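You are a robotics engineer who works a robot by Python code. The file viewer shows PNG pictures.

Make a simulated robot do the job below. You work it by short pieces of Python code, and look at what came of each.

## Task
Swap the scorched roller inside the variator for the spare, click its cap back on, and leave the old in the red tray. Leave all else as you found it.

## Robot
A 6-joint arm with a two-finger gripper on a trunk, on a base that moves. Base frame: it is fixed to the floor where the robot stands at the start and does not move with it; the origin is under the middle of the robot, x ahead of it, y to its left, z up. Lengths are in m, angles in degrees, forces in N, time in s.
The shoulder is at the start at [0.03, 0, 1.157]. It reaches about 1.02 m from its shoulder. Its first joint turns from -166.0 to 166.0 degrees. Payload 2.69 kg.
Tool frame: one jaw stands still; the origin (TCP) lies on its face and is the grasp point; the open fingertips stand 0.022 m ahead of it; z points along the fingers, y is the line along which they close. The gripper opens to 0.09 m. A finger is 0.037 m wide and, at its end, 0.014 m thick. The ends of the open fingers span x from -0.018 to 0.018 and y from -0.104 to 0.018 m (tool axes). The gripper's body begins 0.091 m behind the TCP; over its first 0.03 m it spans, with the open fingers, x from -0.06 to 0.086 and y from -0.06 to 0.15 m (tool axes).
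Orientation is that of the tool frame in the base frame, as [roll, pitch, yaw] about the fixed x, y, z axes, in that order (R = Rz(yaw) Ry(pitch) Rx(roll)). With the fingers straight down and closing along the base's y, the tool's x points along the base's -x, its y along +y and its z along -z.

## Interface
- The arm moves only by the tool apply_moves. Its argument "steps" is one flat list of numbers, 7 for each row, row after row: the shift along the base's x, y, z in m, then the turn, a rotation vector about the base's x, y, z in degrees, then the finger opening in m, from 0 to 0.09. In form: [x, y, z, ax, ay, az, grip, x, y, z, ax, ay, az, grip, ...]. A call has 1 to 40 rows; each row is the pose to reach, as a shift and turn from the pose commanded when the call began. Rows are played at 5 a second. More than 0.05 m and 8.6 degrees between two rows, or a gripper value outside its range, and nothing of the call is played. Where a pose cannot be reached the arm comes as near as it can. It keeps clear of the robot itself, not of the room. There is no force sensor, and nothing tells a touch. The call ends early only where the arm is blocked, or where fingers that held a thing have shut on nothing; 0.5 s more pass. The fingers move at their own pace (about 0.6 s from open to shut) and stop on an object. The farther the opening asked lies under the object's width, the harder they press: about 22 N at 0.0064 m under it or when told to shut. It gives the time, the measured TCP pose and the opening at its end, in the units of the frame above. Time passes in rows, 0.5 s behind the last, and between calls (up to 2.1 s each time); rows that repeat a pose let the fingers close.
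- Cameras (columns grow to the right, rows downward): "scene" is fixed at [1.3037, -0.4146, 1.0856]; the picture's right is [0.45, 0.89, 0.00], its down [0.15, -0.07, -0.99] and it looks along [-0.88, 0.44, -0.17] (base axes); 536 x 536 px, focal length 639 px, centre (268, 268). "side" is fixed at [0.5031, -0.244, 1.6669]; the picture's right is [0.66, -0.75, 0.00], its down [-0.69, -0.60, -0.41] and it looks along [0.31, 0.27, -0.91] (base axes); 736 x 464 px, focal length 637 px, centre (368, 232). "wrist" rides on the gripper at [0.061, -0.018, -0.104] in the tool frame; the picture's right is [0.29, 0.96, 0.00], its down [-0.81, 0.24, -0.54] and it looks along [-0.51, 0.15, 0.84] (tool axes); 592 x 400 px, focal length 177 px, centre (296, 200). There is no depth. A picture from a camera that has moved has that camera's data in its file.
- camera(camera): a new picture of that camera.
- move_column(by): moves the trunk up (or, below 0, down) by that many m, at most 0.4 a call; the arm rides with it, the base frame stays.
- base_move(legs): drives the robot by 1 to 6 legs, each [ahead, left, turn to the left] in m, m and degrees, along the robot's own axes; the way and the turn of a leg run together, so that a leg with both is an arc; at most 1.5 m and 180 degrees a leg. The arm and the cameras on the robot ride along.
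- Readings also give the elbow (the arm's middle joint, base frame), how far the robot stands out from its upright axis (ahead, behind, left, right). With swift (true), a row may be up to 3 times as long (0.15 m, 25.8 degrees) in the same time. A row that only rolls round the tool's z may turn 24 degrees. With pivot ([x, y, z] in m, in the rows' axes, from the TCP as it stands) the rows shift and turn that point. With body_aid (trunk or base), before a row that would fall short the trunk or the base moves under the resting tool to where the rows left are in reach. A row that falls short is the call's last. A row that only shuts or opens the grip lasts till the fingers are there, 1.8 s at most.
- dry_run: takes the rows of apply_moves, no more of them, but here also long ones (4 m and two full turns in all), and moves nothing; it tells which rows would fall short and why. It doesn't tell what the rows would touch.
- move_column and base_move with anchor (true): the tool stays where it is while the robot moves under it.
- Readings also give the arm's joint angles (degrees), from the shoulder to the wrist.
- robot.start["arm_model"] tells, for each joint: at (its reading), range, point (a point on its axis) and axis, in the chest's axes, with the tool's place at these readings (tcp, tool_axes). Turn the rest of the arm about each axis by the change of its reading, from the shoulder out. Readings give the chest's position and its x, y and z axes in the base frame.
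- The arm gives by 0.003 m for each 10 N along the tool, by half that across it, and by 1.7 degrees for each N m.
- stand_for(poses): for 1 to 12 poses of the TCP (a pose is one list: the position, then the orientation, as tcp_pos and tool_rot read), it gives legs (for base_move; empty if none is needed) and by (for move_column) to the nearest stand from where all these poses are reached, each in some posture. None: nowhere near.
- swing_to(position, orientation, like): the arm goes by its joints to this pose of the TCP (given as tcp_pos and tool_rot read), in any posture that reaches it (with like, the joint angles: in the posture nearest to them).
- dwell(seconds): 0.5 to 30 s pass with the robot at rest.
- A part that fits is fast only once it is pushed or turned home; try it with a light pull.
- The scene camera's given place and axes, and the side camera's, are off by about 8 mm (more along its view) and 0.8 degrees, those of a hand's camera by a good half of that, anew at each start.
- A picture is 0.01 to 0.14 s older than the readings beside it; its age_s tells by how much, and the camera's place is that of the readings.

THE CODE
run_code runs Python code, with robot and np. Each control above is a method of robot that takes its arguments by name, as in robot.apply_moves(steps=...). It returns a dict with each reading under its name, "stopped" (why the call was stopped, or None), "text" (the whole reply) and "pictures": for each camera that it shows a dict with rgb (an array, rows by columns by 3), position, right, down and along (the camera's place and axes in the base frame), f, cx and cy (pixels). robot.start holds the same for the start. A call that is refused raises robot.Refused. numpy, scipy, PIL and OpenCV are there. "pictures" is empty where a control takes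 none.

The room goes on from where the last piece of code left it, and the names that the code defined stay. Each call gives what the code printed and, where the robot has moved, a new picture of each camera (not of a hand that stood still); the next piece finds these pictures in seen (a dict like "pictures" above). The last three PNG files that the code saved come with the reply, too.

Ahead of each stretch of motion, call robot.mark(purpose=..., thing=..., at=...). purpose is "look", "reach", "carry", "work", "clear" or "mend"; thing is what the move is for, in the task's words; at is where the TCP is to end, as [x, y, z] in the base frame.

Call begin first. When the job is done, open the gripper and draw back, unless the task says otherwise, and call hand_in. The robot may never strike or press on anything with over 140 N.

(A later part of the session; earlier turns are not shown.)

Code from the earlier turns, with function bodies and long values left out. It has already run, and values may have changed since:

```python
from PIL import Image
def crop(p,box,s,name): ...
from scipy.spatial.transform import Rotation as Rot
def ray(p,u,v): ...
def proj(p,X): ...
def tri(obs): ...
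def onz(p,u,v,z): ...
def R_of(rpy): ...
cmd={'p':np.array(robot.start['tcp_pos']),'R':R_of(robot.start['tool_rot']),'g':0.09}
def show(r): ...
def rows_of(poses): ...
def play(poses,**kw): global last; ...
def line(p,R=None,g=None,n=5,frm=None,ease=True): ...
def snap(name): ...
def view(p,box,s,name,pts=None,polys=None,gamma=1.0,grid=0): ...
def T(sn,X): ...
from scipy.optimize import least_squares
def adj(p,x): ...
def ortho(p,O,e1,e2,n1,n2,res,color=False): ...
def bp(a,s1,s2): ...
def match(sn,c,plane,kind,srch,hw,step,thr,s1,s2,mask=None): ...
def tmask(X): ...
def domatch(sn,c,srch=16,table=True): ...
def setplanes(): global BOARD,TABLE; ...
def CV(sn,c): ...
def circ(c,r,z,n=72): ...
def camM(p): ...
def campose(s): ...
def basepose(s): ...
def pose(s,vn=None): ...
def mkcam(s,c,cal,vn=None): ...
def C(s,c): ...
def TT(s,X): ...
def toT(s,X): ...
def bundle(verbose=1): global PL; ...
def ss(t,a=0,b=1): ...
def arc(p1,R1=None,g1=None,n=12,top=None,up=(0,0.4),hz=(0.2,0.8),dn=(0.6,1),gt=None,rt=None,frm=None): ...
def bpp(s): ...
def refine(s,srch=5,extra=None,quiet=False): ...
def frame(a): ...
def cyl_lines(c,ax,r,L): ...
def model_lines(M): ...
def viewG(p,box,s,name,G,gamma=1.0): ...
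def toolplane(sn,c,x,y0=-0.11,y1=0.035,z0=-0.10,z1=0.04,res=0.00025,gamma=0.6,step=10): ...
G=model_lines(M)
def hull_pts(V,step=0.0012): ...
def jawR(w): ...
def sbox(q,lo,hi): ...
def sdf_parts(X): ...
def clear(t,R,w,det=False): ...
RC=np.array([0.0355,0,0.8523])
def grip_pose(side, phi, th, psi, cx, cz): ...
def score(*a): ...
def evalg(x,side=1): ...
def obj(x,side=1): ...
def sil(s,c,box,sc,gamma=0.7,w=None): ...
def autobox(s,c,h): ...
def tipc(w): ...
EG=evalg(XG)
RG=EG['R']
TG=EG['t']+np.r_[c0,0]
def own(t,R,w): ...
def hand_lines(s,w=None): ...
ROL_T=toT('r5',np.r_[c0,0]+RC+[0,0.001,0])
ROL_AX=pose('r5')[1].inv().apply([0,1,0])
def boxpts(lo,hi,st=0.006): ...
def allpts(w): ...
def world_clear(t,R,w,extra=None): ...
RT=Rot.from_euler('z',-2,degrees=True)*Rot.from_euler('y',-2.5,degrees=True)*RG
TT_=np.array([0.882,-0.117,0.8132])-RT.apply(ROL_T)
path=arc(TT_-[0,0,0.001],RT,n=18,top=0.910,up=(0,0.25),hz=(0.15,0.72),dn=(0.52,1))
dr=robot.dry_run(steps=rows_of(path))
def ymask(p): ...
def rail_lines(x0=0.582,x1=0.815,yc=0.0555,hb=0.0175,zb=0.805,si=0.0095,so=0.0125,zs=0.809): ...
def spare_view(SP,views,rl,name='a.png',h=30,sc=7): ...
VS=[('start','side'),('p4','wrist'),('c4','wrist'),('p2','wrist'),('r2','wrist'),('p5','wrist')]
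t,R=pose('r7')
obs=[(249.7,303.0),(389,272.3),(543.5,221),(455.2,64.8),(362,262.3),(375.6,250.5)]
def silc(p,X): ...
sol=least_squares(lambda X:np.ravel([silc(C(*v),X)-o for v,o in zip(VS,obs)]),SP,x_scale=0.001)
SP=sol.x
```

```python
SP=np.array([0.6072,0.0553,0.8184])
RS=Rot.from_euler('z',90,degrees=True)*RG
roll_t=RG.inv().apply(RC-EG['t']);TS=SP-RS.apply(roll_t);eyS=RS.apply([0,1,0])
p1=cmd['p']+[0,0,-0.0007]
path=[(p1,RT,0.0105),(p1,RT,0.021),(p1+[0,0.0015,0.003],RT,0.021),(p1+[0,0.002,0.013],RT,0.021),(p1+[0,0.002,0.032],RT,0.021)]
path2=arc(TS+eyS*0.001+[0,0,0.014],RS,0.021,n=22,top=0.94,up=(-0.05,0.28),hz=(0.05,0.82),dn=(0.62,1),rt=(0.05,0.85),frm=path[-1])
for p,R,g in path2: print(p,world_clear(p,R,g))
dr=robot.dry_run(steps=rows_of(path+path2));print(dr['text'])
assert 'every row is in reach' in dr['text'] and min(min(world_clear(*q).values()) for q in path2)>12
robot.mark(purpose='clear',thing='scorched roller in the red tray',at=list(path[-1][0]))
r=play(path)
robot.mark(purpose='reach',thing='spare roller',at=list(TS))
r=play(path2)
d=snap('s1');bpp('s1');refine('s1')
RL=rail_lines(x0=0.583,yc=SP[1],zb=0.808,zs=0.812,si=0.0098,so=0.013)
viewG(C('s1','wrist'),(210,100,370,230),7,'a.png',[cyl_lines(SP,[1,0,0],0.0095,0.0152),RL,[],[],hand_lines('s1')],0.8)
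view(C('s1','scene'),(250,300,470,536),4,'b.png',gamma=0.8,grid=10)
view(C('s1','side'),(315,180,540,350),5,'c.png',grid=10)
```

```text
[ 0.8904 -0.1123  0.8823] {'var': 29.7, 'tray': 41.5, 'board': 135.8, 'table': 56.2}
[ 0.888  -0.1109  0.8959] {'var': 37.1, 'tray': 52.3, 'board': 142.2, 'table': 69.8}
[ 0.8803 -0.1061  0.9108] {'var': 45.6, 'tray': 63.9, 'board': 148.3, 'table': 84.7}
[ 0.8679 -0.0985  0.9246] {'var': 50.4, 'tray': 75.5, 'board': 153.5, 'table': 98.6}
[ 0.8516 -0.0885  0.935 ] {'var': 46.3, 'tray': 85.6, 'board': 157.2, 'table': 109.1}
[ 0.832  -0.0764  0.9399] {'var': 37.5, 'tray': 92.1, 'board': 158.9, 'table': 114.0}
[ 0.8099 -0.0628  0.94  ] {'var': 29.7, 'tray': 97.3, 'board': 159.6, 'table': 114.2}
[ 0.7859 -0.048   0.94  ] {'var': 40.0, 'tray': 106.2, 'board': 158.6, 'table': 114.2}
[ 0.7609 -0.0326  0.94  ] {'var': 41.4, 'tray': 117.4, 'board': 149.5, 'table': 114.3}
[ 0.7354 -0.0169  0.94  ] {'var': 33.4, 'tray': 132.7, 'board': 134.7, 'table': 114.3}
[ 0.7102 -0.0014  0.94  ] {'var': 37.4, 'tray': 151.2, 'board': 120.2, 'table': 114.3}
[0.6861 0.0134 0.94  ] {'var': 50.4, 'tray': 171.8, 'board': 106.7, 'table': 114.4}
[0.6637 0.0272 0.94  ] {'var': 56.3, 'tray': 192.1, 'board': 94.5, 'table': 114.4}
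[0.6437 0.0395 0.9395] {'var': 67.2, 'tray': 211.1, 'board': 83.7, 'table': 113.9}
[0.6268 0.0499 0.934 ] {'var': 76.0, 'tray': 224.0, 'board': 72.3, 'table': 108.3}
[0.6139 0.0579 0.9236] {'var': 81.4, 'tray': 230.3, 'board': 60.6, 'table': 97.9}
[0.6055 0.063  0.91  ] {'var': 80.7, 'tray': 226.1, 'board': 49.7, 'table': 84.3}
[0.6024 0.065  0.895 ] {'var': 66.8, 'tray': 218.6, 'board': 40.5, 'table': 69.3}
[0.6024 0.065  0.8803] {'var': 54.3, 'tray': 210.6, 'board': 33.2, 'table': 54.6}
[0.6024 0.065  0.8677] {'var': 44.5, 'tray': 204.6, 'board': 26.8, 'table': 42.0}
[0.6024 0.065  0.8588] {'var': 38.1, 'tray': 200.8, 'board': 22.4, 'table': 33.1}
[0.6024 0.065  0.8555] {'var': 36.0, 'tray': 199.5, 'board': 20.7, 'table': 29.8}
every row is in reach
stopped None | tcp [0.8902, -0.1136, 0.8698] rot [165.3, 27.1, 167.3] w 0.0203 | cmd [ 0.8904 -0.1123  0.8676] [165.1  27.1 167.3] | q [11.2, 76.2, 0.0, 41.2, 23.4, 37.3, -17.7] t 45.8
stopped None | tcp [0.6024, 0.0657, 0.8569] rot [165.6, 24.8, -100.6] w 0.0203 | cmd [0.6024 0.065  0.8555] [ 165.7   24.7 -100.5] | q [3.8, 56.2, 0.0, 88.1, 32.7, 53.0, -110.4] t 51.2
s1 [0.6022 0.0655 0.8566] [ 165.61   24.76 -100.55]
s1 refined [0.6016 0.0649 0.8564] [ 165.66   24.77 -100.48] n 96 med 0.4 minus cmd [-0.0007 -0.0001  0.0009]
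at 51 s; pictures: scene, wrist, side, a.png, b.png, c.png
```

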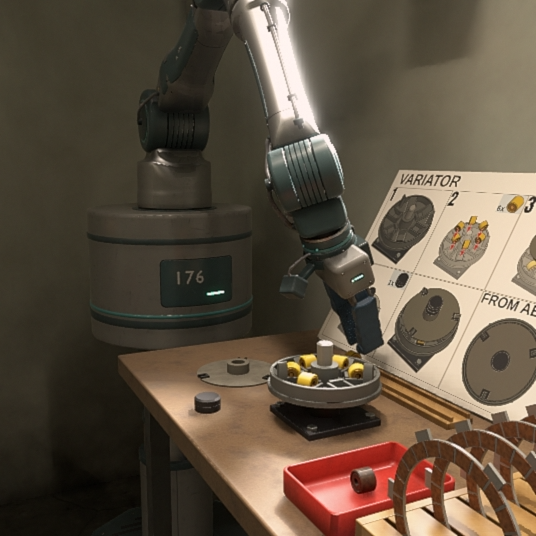

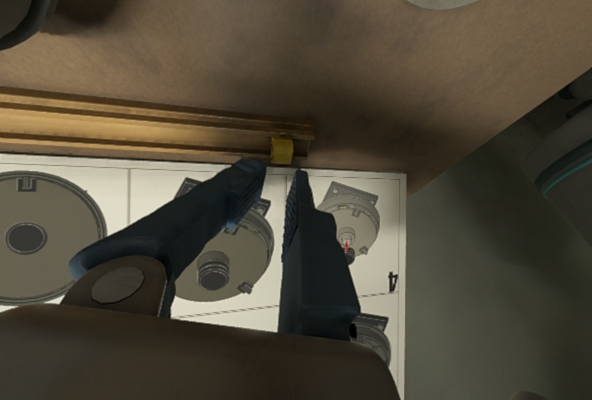

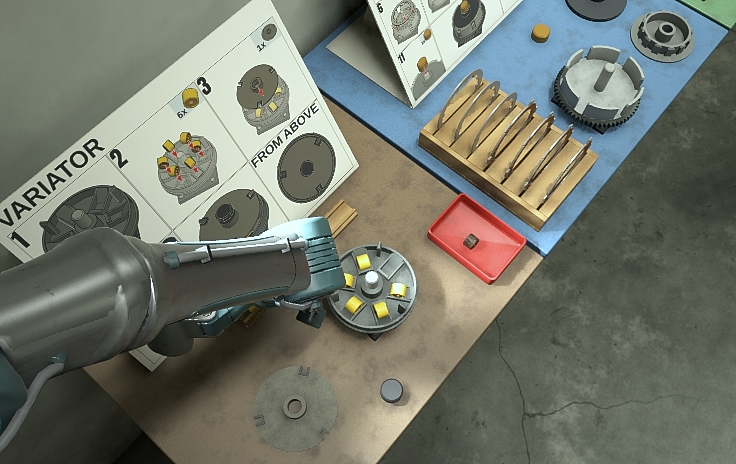

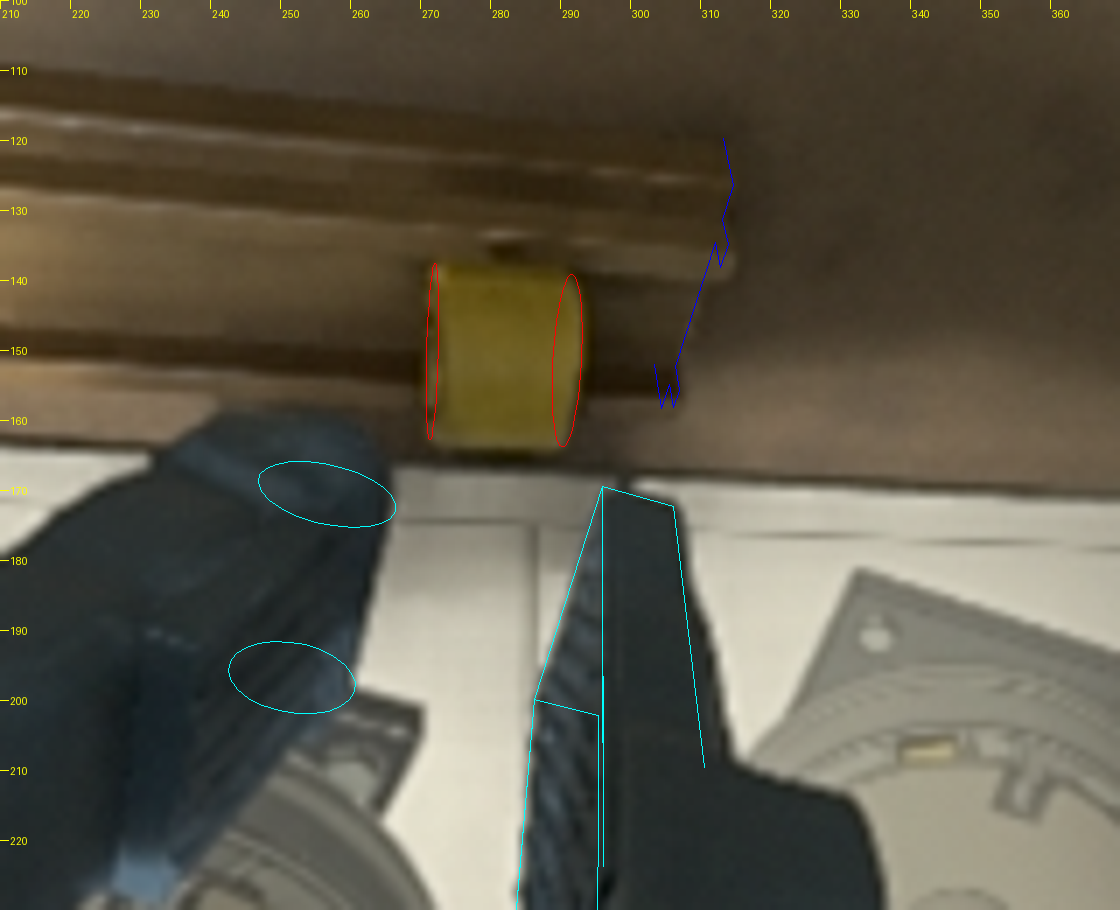

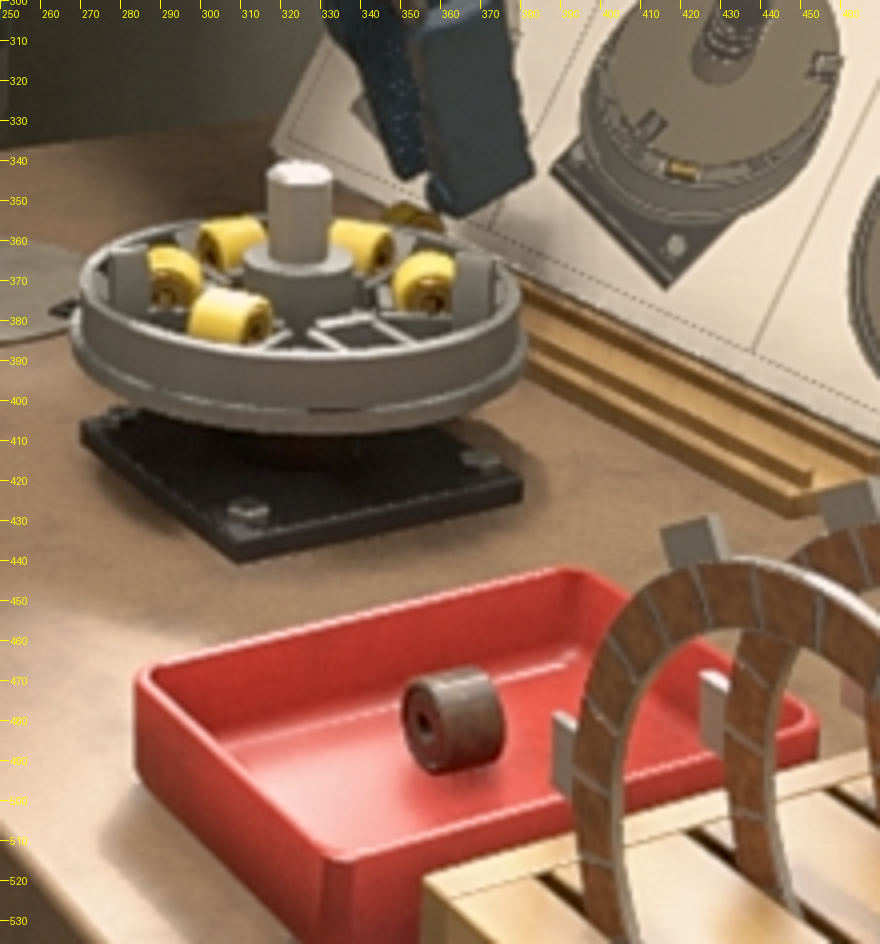

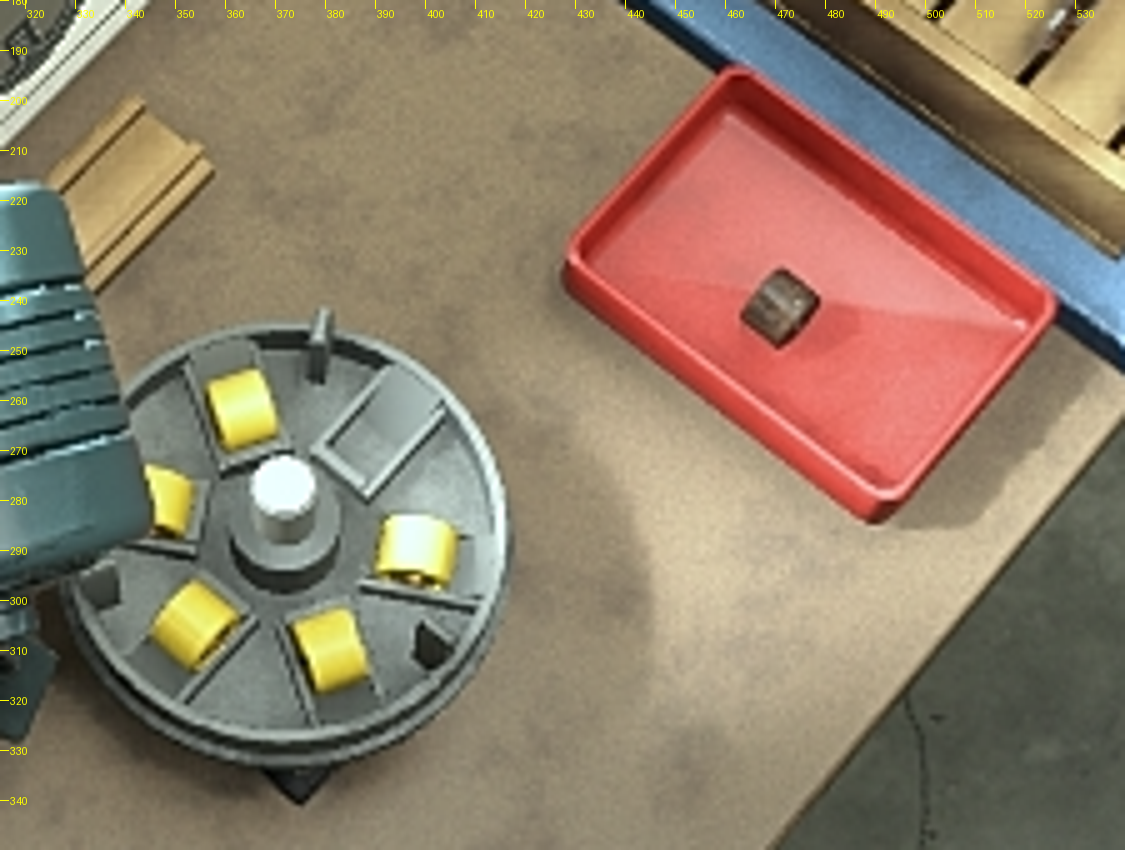

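```python
r=play(line([0.6035,0.0649,0.8400],RS,0.021,n=5))
d=snap('s2');bpp('s2');refine('s2')
viewG(C('s2','wrist'),(240,120,340,210),10,'a.png',[cyl_lines(SP,[1,0,0],0.0095,0.0152),[],cyl_lines(TT('s2',roll_t),[1,0,0],0.0095,0.0152),[],hand_lines('s2')],0.6)
print(toT('s2',SP),roll_t,SP-TT('s2',roll_t))
view(C('s2','scene'),(320,320,400,390),12,'b.png',gamma=0.6,grid=10)
```

```text
stopped None | tcp [0.6031, 0.0649, 0.8429] rot [165.6, 24.8, -100.6] w 0.0203 | cmd [0.6035 0.0649 0.84  ] [ 165.7   24.7 -100.5] | q [3.9, 57.8, 0.0, 87.2, 33.0, 52.4, -111.0] t 52.5
s2 [0.6038 0.0648 0.8424] [ 165.64   24.75 -100.56]
s2 refined [0.6032 0.0641 0.8426] [ 165.66   24.8  -100.54] n 88 med 0.41 minus cmd [-0.0003 -0.0008  0.0026]
[ 0.0173 -0.01    0.0167] [ 0.0175 -0.0096  0.0152] [ 0.0001  0.0007 -0.0013]
at 53 s; pictures: scene, wrist, side, a.png, b.png
```

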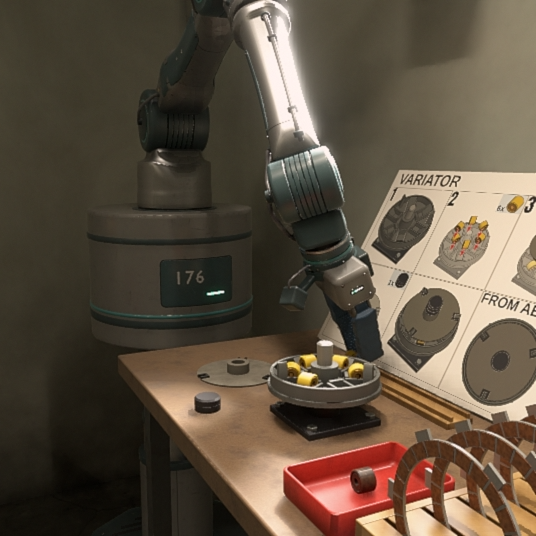

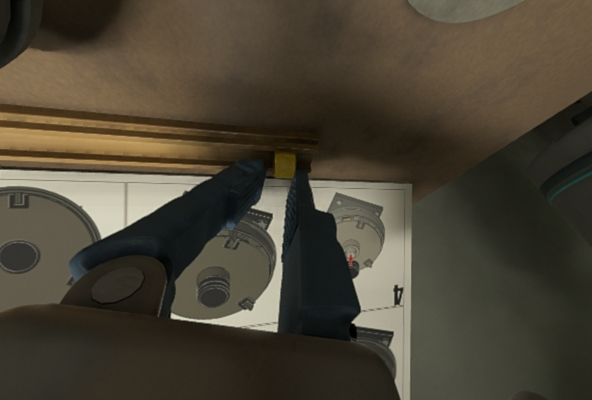

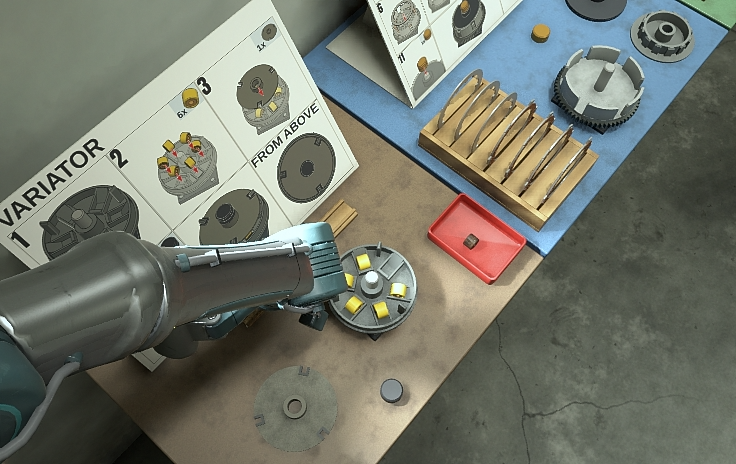

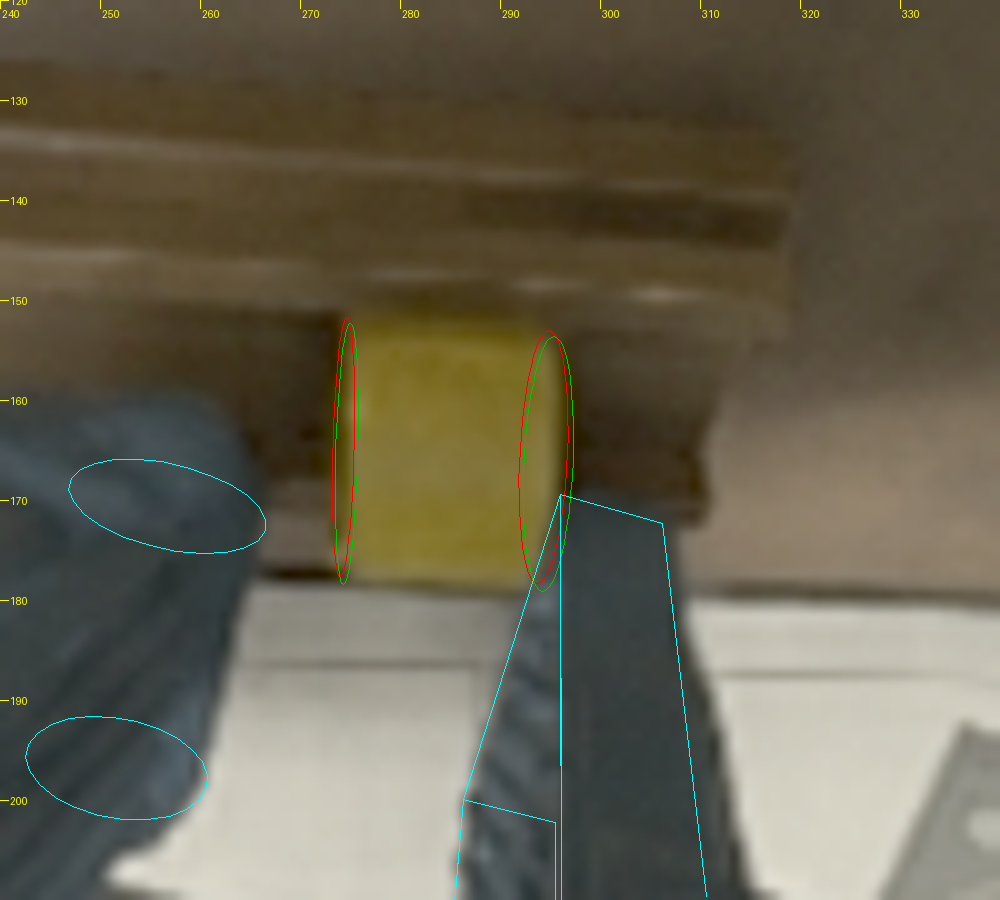

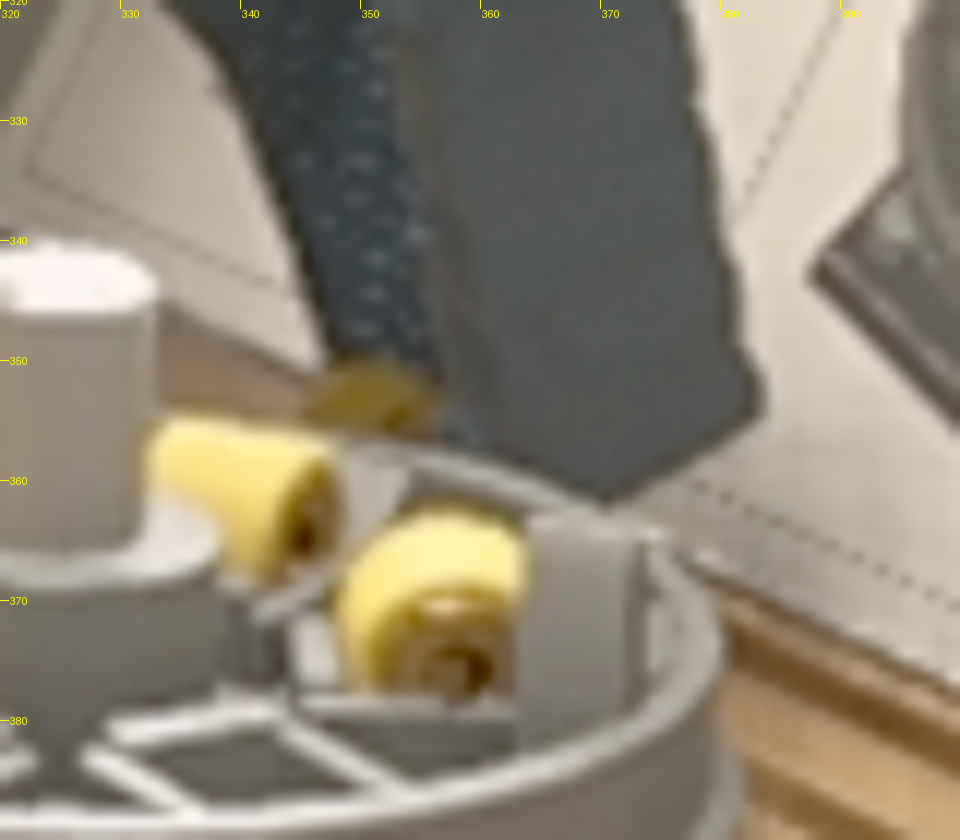

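```python
p1=cmd['p']+[0,0.0003,-0.0010]
r=play([(p1,RS,0.017),(p1,RS,0.017),(p1,RS,0.0105),(p1,RS,0.0105),(p1,RS,0.0105)])
d=snap('s3');bpp('s3');refine('s3')
viewG(C('s3','wrist'),(240,120,340,210),10,'a.png',[cyl_lines(SP,[1,0,0],0.0095,0.0152)],0.6)
print(toT('s3',SP),roll_t,SP-TT('s3',roll_t))
view(C('s3','scene'),(320,320,400,390),12,'b.png',gamma=0.6,grid=10)
```

```text
stopped None | tcp [0.6046, 0.0638, 0.8406] rot [165.4, 24.7, -100.7] w 0.0136 | cmd [0.6035 0.0652 0.839 ] [ 165.7   24.7 -100.5] | q [3.8, 58.1, 0.0, 86.9, 32.9, 52.6, -110.8] t 53.9
s3 [0.605  0.0638 0.8403] [ 165.46   24.72 -100.6 ]
s3 refined [0.6034 0.0641 0.8412] [ 165.49   24.77 -100.63] n 82 med 0.42 minus cmd [-0.0001 -0.0011  0.0022]
[ 0.0168 -0.0095  0.0155] [ 0.0175 -0.0096  0.0152] [-0.      0.0007  0.0001]
at 54 s; pictures: scene, wrist, side, a.png, b.png
```

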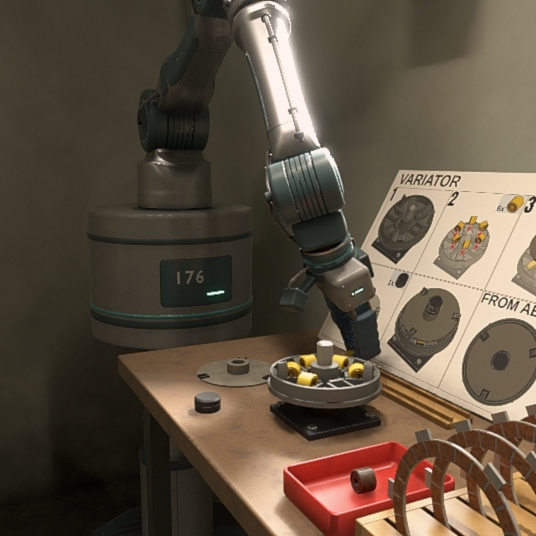

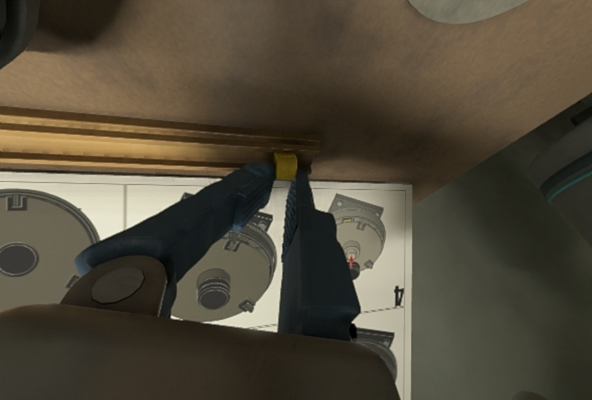

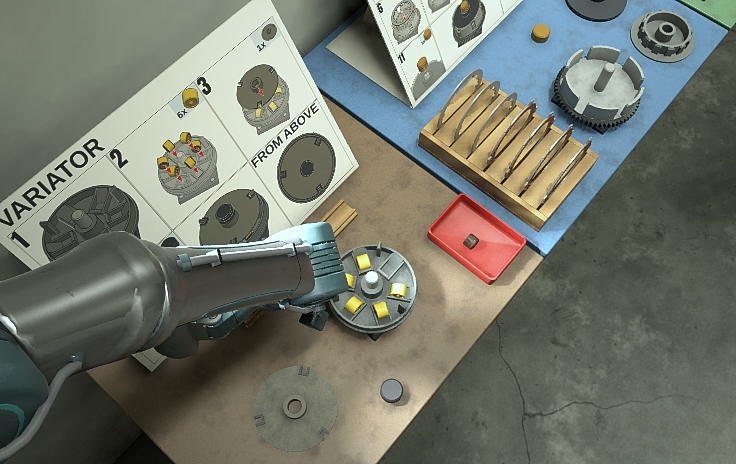

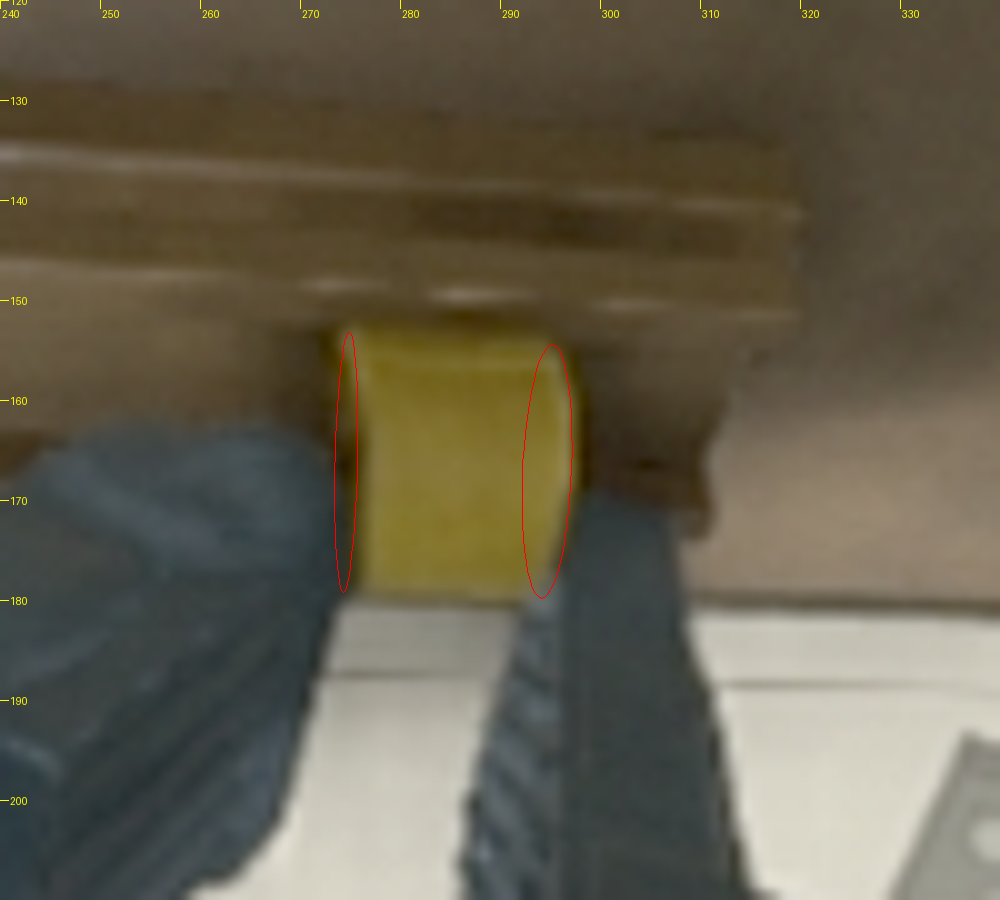

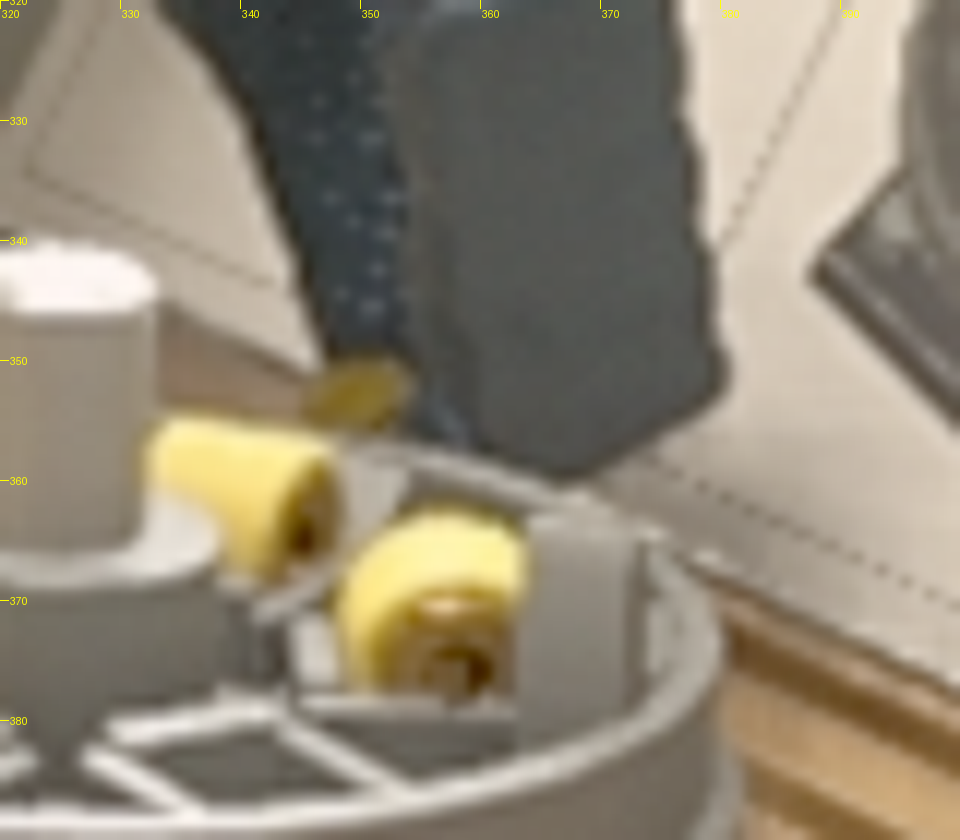

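```python
sp_t=toT('s3',SP);sp_ax=pose('s3')[1].inv().apply([-1,0,0])
rolp=toT('s3',np.vstack(cyl_lines(SP,[1,0,0],0.0095,0.0152)))
path=arc([0.7716,-0.0582,0.8915],RG,n=25,top=0.935,up=(0,0.38),hz=(0.16,0.8),dn=(0.72,1),rt=(0.14,0.84))
prev=cmd['R']
for p,R,g in path: print(p,round(np.degrees((R*prev.inv()).magnitude()),1),world_clear(p,R,0.0136,rolp));prev=R
dr=robot.dry_run(steps=rows_of(path));print(dr['text'])
assert 'every row is in reach' in dr['text'] and min(min(world_clear(p,R,0.0136,rolp).values()) for p,R,g in path[2:-3])>10
robot.mark(purpose='carry',thing='spare roller',at=list(TG))
r=play(path)
d=snap('s4');bpp('s4');refine('s4')
def held(s): t,R=pose(s);return cyl_lines(t+R.apply(sp_t),R.apply(sp_ax),0.0095,0.0152)
viewG(C('s4','scene'),(300,330,390,402),13,'a.png',[held('s4'),G[1][:1]],0.6)
viewG(C('s4','wrist'),(240,110,340,200),10,'b.png',[held('s4'),G[1][:1],G[2]],0.7)
```

```text
[0.6035 0.0652 0.842 ] 0.0 {'var': 26.1, 'tray': 193.4, 'board': 13.8, 'table': 9.7}
[0.6035 0.0652 0.85  ] 0.0 {'var': 31.8, 'tray': 196.3, 'board': 17.8, 'table': 17.7}
[0.6035 0.0652 0.8617] 0.0 {'var': 39.2, 'tray': 201.0, 'board': 23.6, 'table': 29.4}
[0.6035 0.0652 0.8757] 0.2 {'var': 50.2, 'tray': 207.6, 'board': 30.6, 'table': 43.4}
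[0.6054 0.0638 0.8908] 1.7 {'var': 64.0, 'tray': 215.0, 'board': 39.4, 'table': 58.5}
[0.6107 0.0599 0.9055] 3.1 {'var': 75.1, 'tray': 221.3, 'board': 49.9, 'table': 73.2}
[0.619  0.0538 0.9186] 4.4 {'var': 75.7, 'tray': 226.1, 'board': 61.3, 'table': 86.3}
[0.6298 0.0459 0.9286] 5.4 {'var': 71.8, 'tray': 223.2, 'board': 72.8, 'table': 96.3}
[0.6425 0.0366 0.9342] 6.3 {'var': 64.3, 'tray': 216.0, 'board': 83.5, 'table': 101.9}
[0.6567 0.0262 0.935 ] 6.9 {'var': 55.2, 'tray': 202.9, 'board': 93.0, 'table': 102.7}
[0.6719 0.015  0.935 ] 7.4 {'var': 44.5, 'tray': 187.1, 'board': 103.2, 'table': 102.7}
[0.6875 0.0035 0.935 ] 7.6 {'var': 38.5, 'tray': 171.5, 'board': 114.0, 'table': 102.7}
[ 0.7032 -0.008   0.935 ] 7.7 {'var': 34.7, 'tray': 157.7, 'board': 125.2, 'table': 102.7}
[ 0.7184 -0.0192  0.935 ] 7.5 {'var': 26.8, 'tray': 146.3, 'board': 132.4, 'table': 102.7}
[ 0.7326 -0.0296  0.935 ] 7.2 {'var': 18.8, 'tray': 136.7, 'board': 134.3, 'table': 102.7}
[ 0.7453 -0.0389  0.935 ] 6.6 {'var': 17.6, 'tray': 128.9, 'board': 129.8, 'table': 102.7}
[ 0.7561 -0.0468  0.935 ] 5.9 {'var': 20.1, 'tray': 122.6, 'board': 126.6, 'table': 102.7}
[ 0.7644 -0.0529  0.935 ] 4.9 {'var': 24.3, 'tray': 116.7, 'board': 124.2, 'table': 102.7}
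[ 0.7697 -0.0568  0.9326] 3.8 {'var': 25.8, 'tray': 111.4, 'board': 121.2, 'table': 100.3}
[ 0.7716 -0.0582  0.9264] 2.4 {'var': 23.5, 'tray': 104.9, 'board': 116.2, 'table': 94.1}
[ 0.7716 -0.0582  0.9179] 0.8 {'var': 20.1, 'tray': 97.7, 'board': 111.0, 'table': 85.6}
[ 0.7716 -0.0582  0.9086] 0.0 {'var': 14.4, 'tray': 90.1, 'board': 106.3, 'table': 76.3}
[ 0.7716 -0.0582  0.9001] 0.0 {'var': 6.4, 'tray': 83.4, 'board': 102.1, 'table': 67.8}
[ 0.7716 -0.0582  0.8939] 0.0 {'var': 3.0, 'tray': 78.7, 'board': 99.0, 'table': 61.6}
[ 0.7716 -0.0582  0.8915] 0.0 {'var': 2.7, 'tray': 77.0, 'board': 97.8, 'table': 59.2}
every row is in reach
stopped None | tcp [0.7713, -0.0593, 0.8941] rot [165.9, 24.9, 169.7] w 0.0136 | cmd [ 0.7716 -0.0582  0.8915] [165.7  24.7 169.5] | q [8.9, 55.3, 0.0, 82.2, 39.4, 21.6, -36.0] t 59.3
s4 [ 0.7711 -0.0586  0.8932] [165.87  24.86 169.72]
s4 refined [ 0.7709 -0.0591  0.8938] [165.98  24.8  169.8 ] n 109 med 0.33 minus cmd [-0.0007 -0.0009  0.0023]
at 59 s; pictures: scene, wrist, side, a.png, b.png
```

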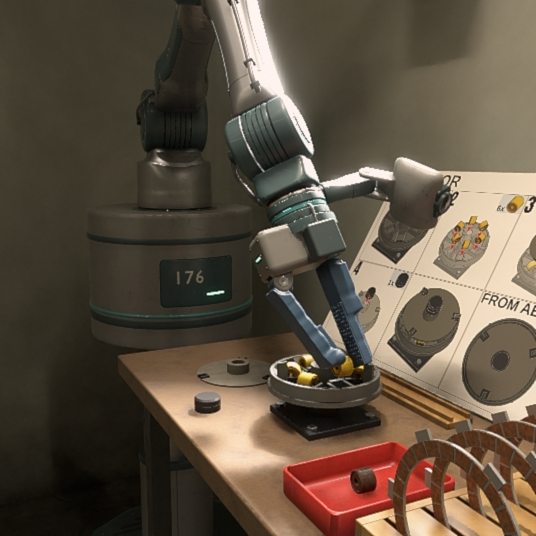

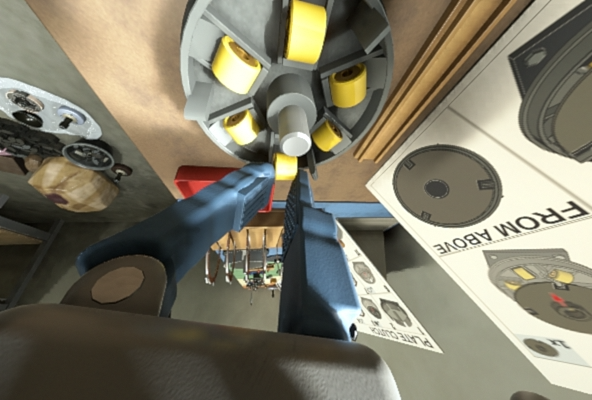

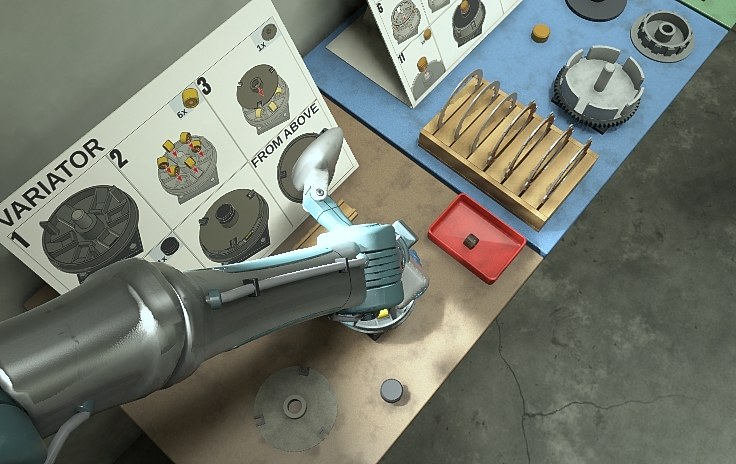

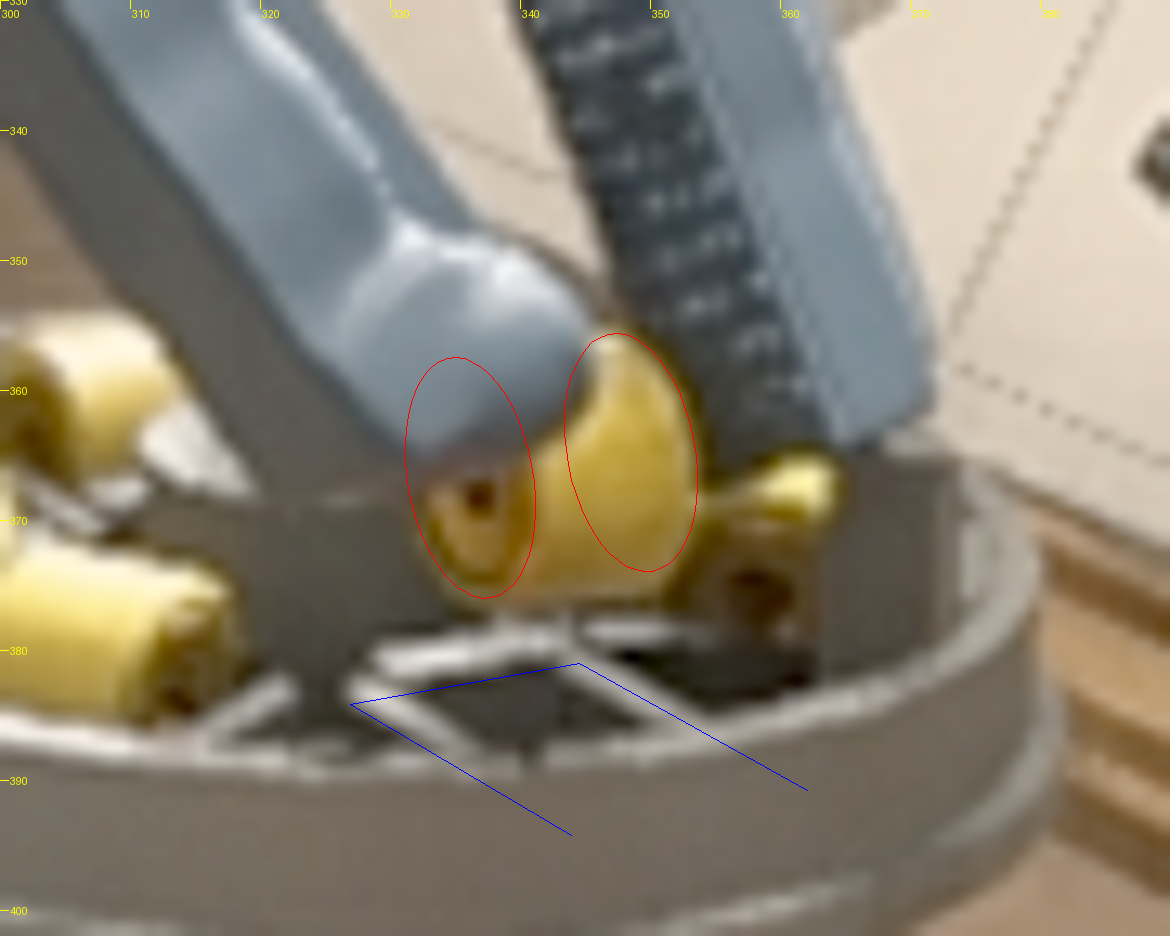

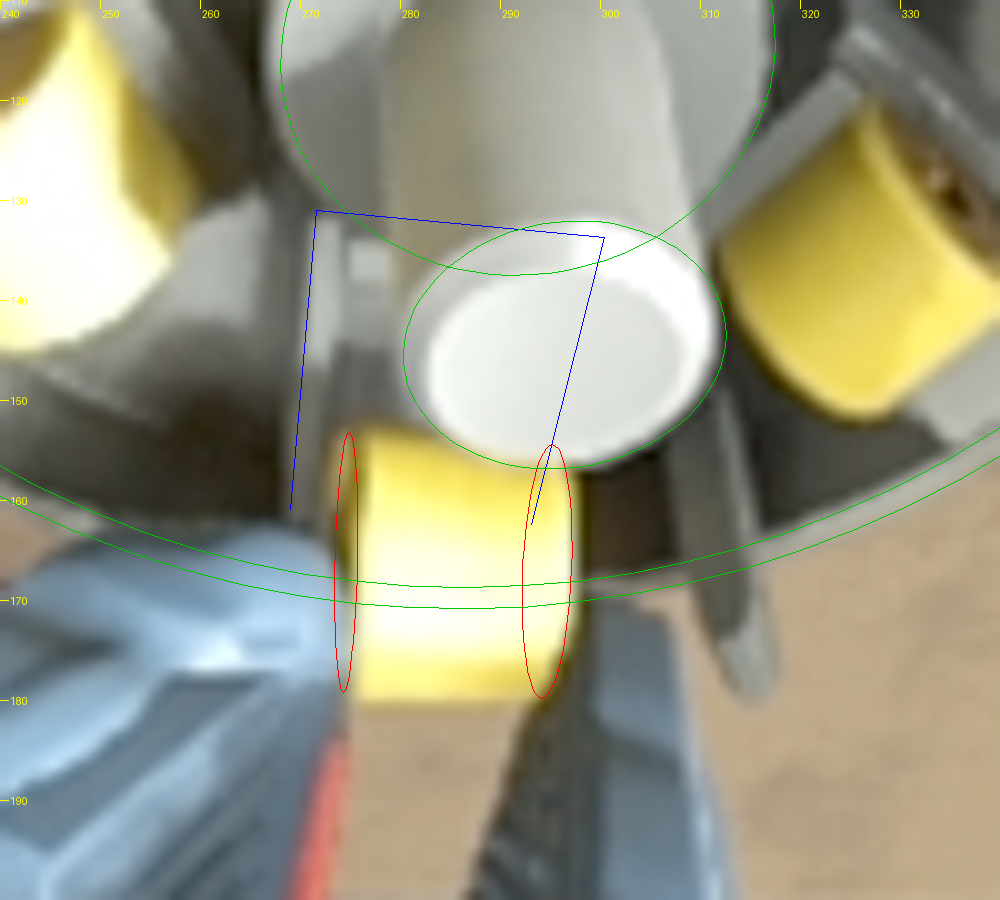

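```python
cur=TT('s4',sp_t)+[0,0.0002,0];tgt=np.array([0.7622,-0.0624,0.8527]);print(cur,tgt-cur)
p1=cmd['p']+(tgt-cur)
path=arc(p1,n=7,hz=(0,0.4),dn=(0,1))
r=play(path)
d=snap('s5');bpp('s5');refine('s5');print(TT('s5',sp_t))
viewG(C('s5','scene'),(300,330,390,402),13,'a.png',[G[0][:2]],0.6)
viewG(C('s5','wrist'),(240,120,340,210),10,'b.png',[G[0][:2],G[1][:1],G[2]],0.7)
```

```text
[ 0.7621 -0.063   0.8711] [ 0.0001  0.0006 -0.0184]
stopped None | tcp [0.7709, -0.0583, 0.8752] rot [165.8, 24.9, 169.7] w 0.0136 | cmd [ 0.7717 -0.0576  0.8731] [165.7  24.7 169.5] | q [8.8, 57.2, 0.0, 81.7, 41.8, 20.7, -38.5] t 60.8
s5 [ 0.7713 -0.0576  0.8747] [165.79  24.86 169.73]
s5 refined [ 0.7715 -0.0583  0.8761] [165.87  24.86 169.79] n 92 med 0.33 minus cmd [-0.0002 -0.0006  0.0029]
[ 0.7627 -0.0623  0.8533]
at 61 s; pictures: scene, wrist, side, a.png, b.png
```

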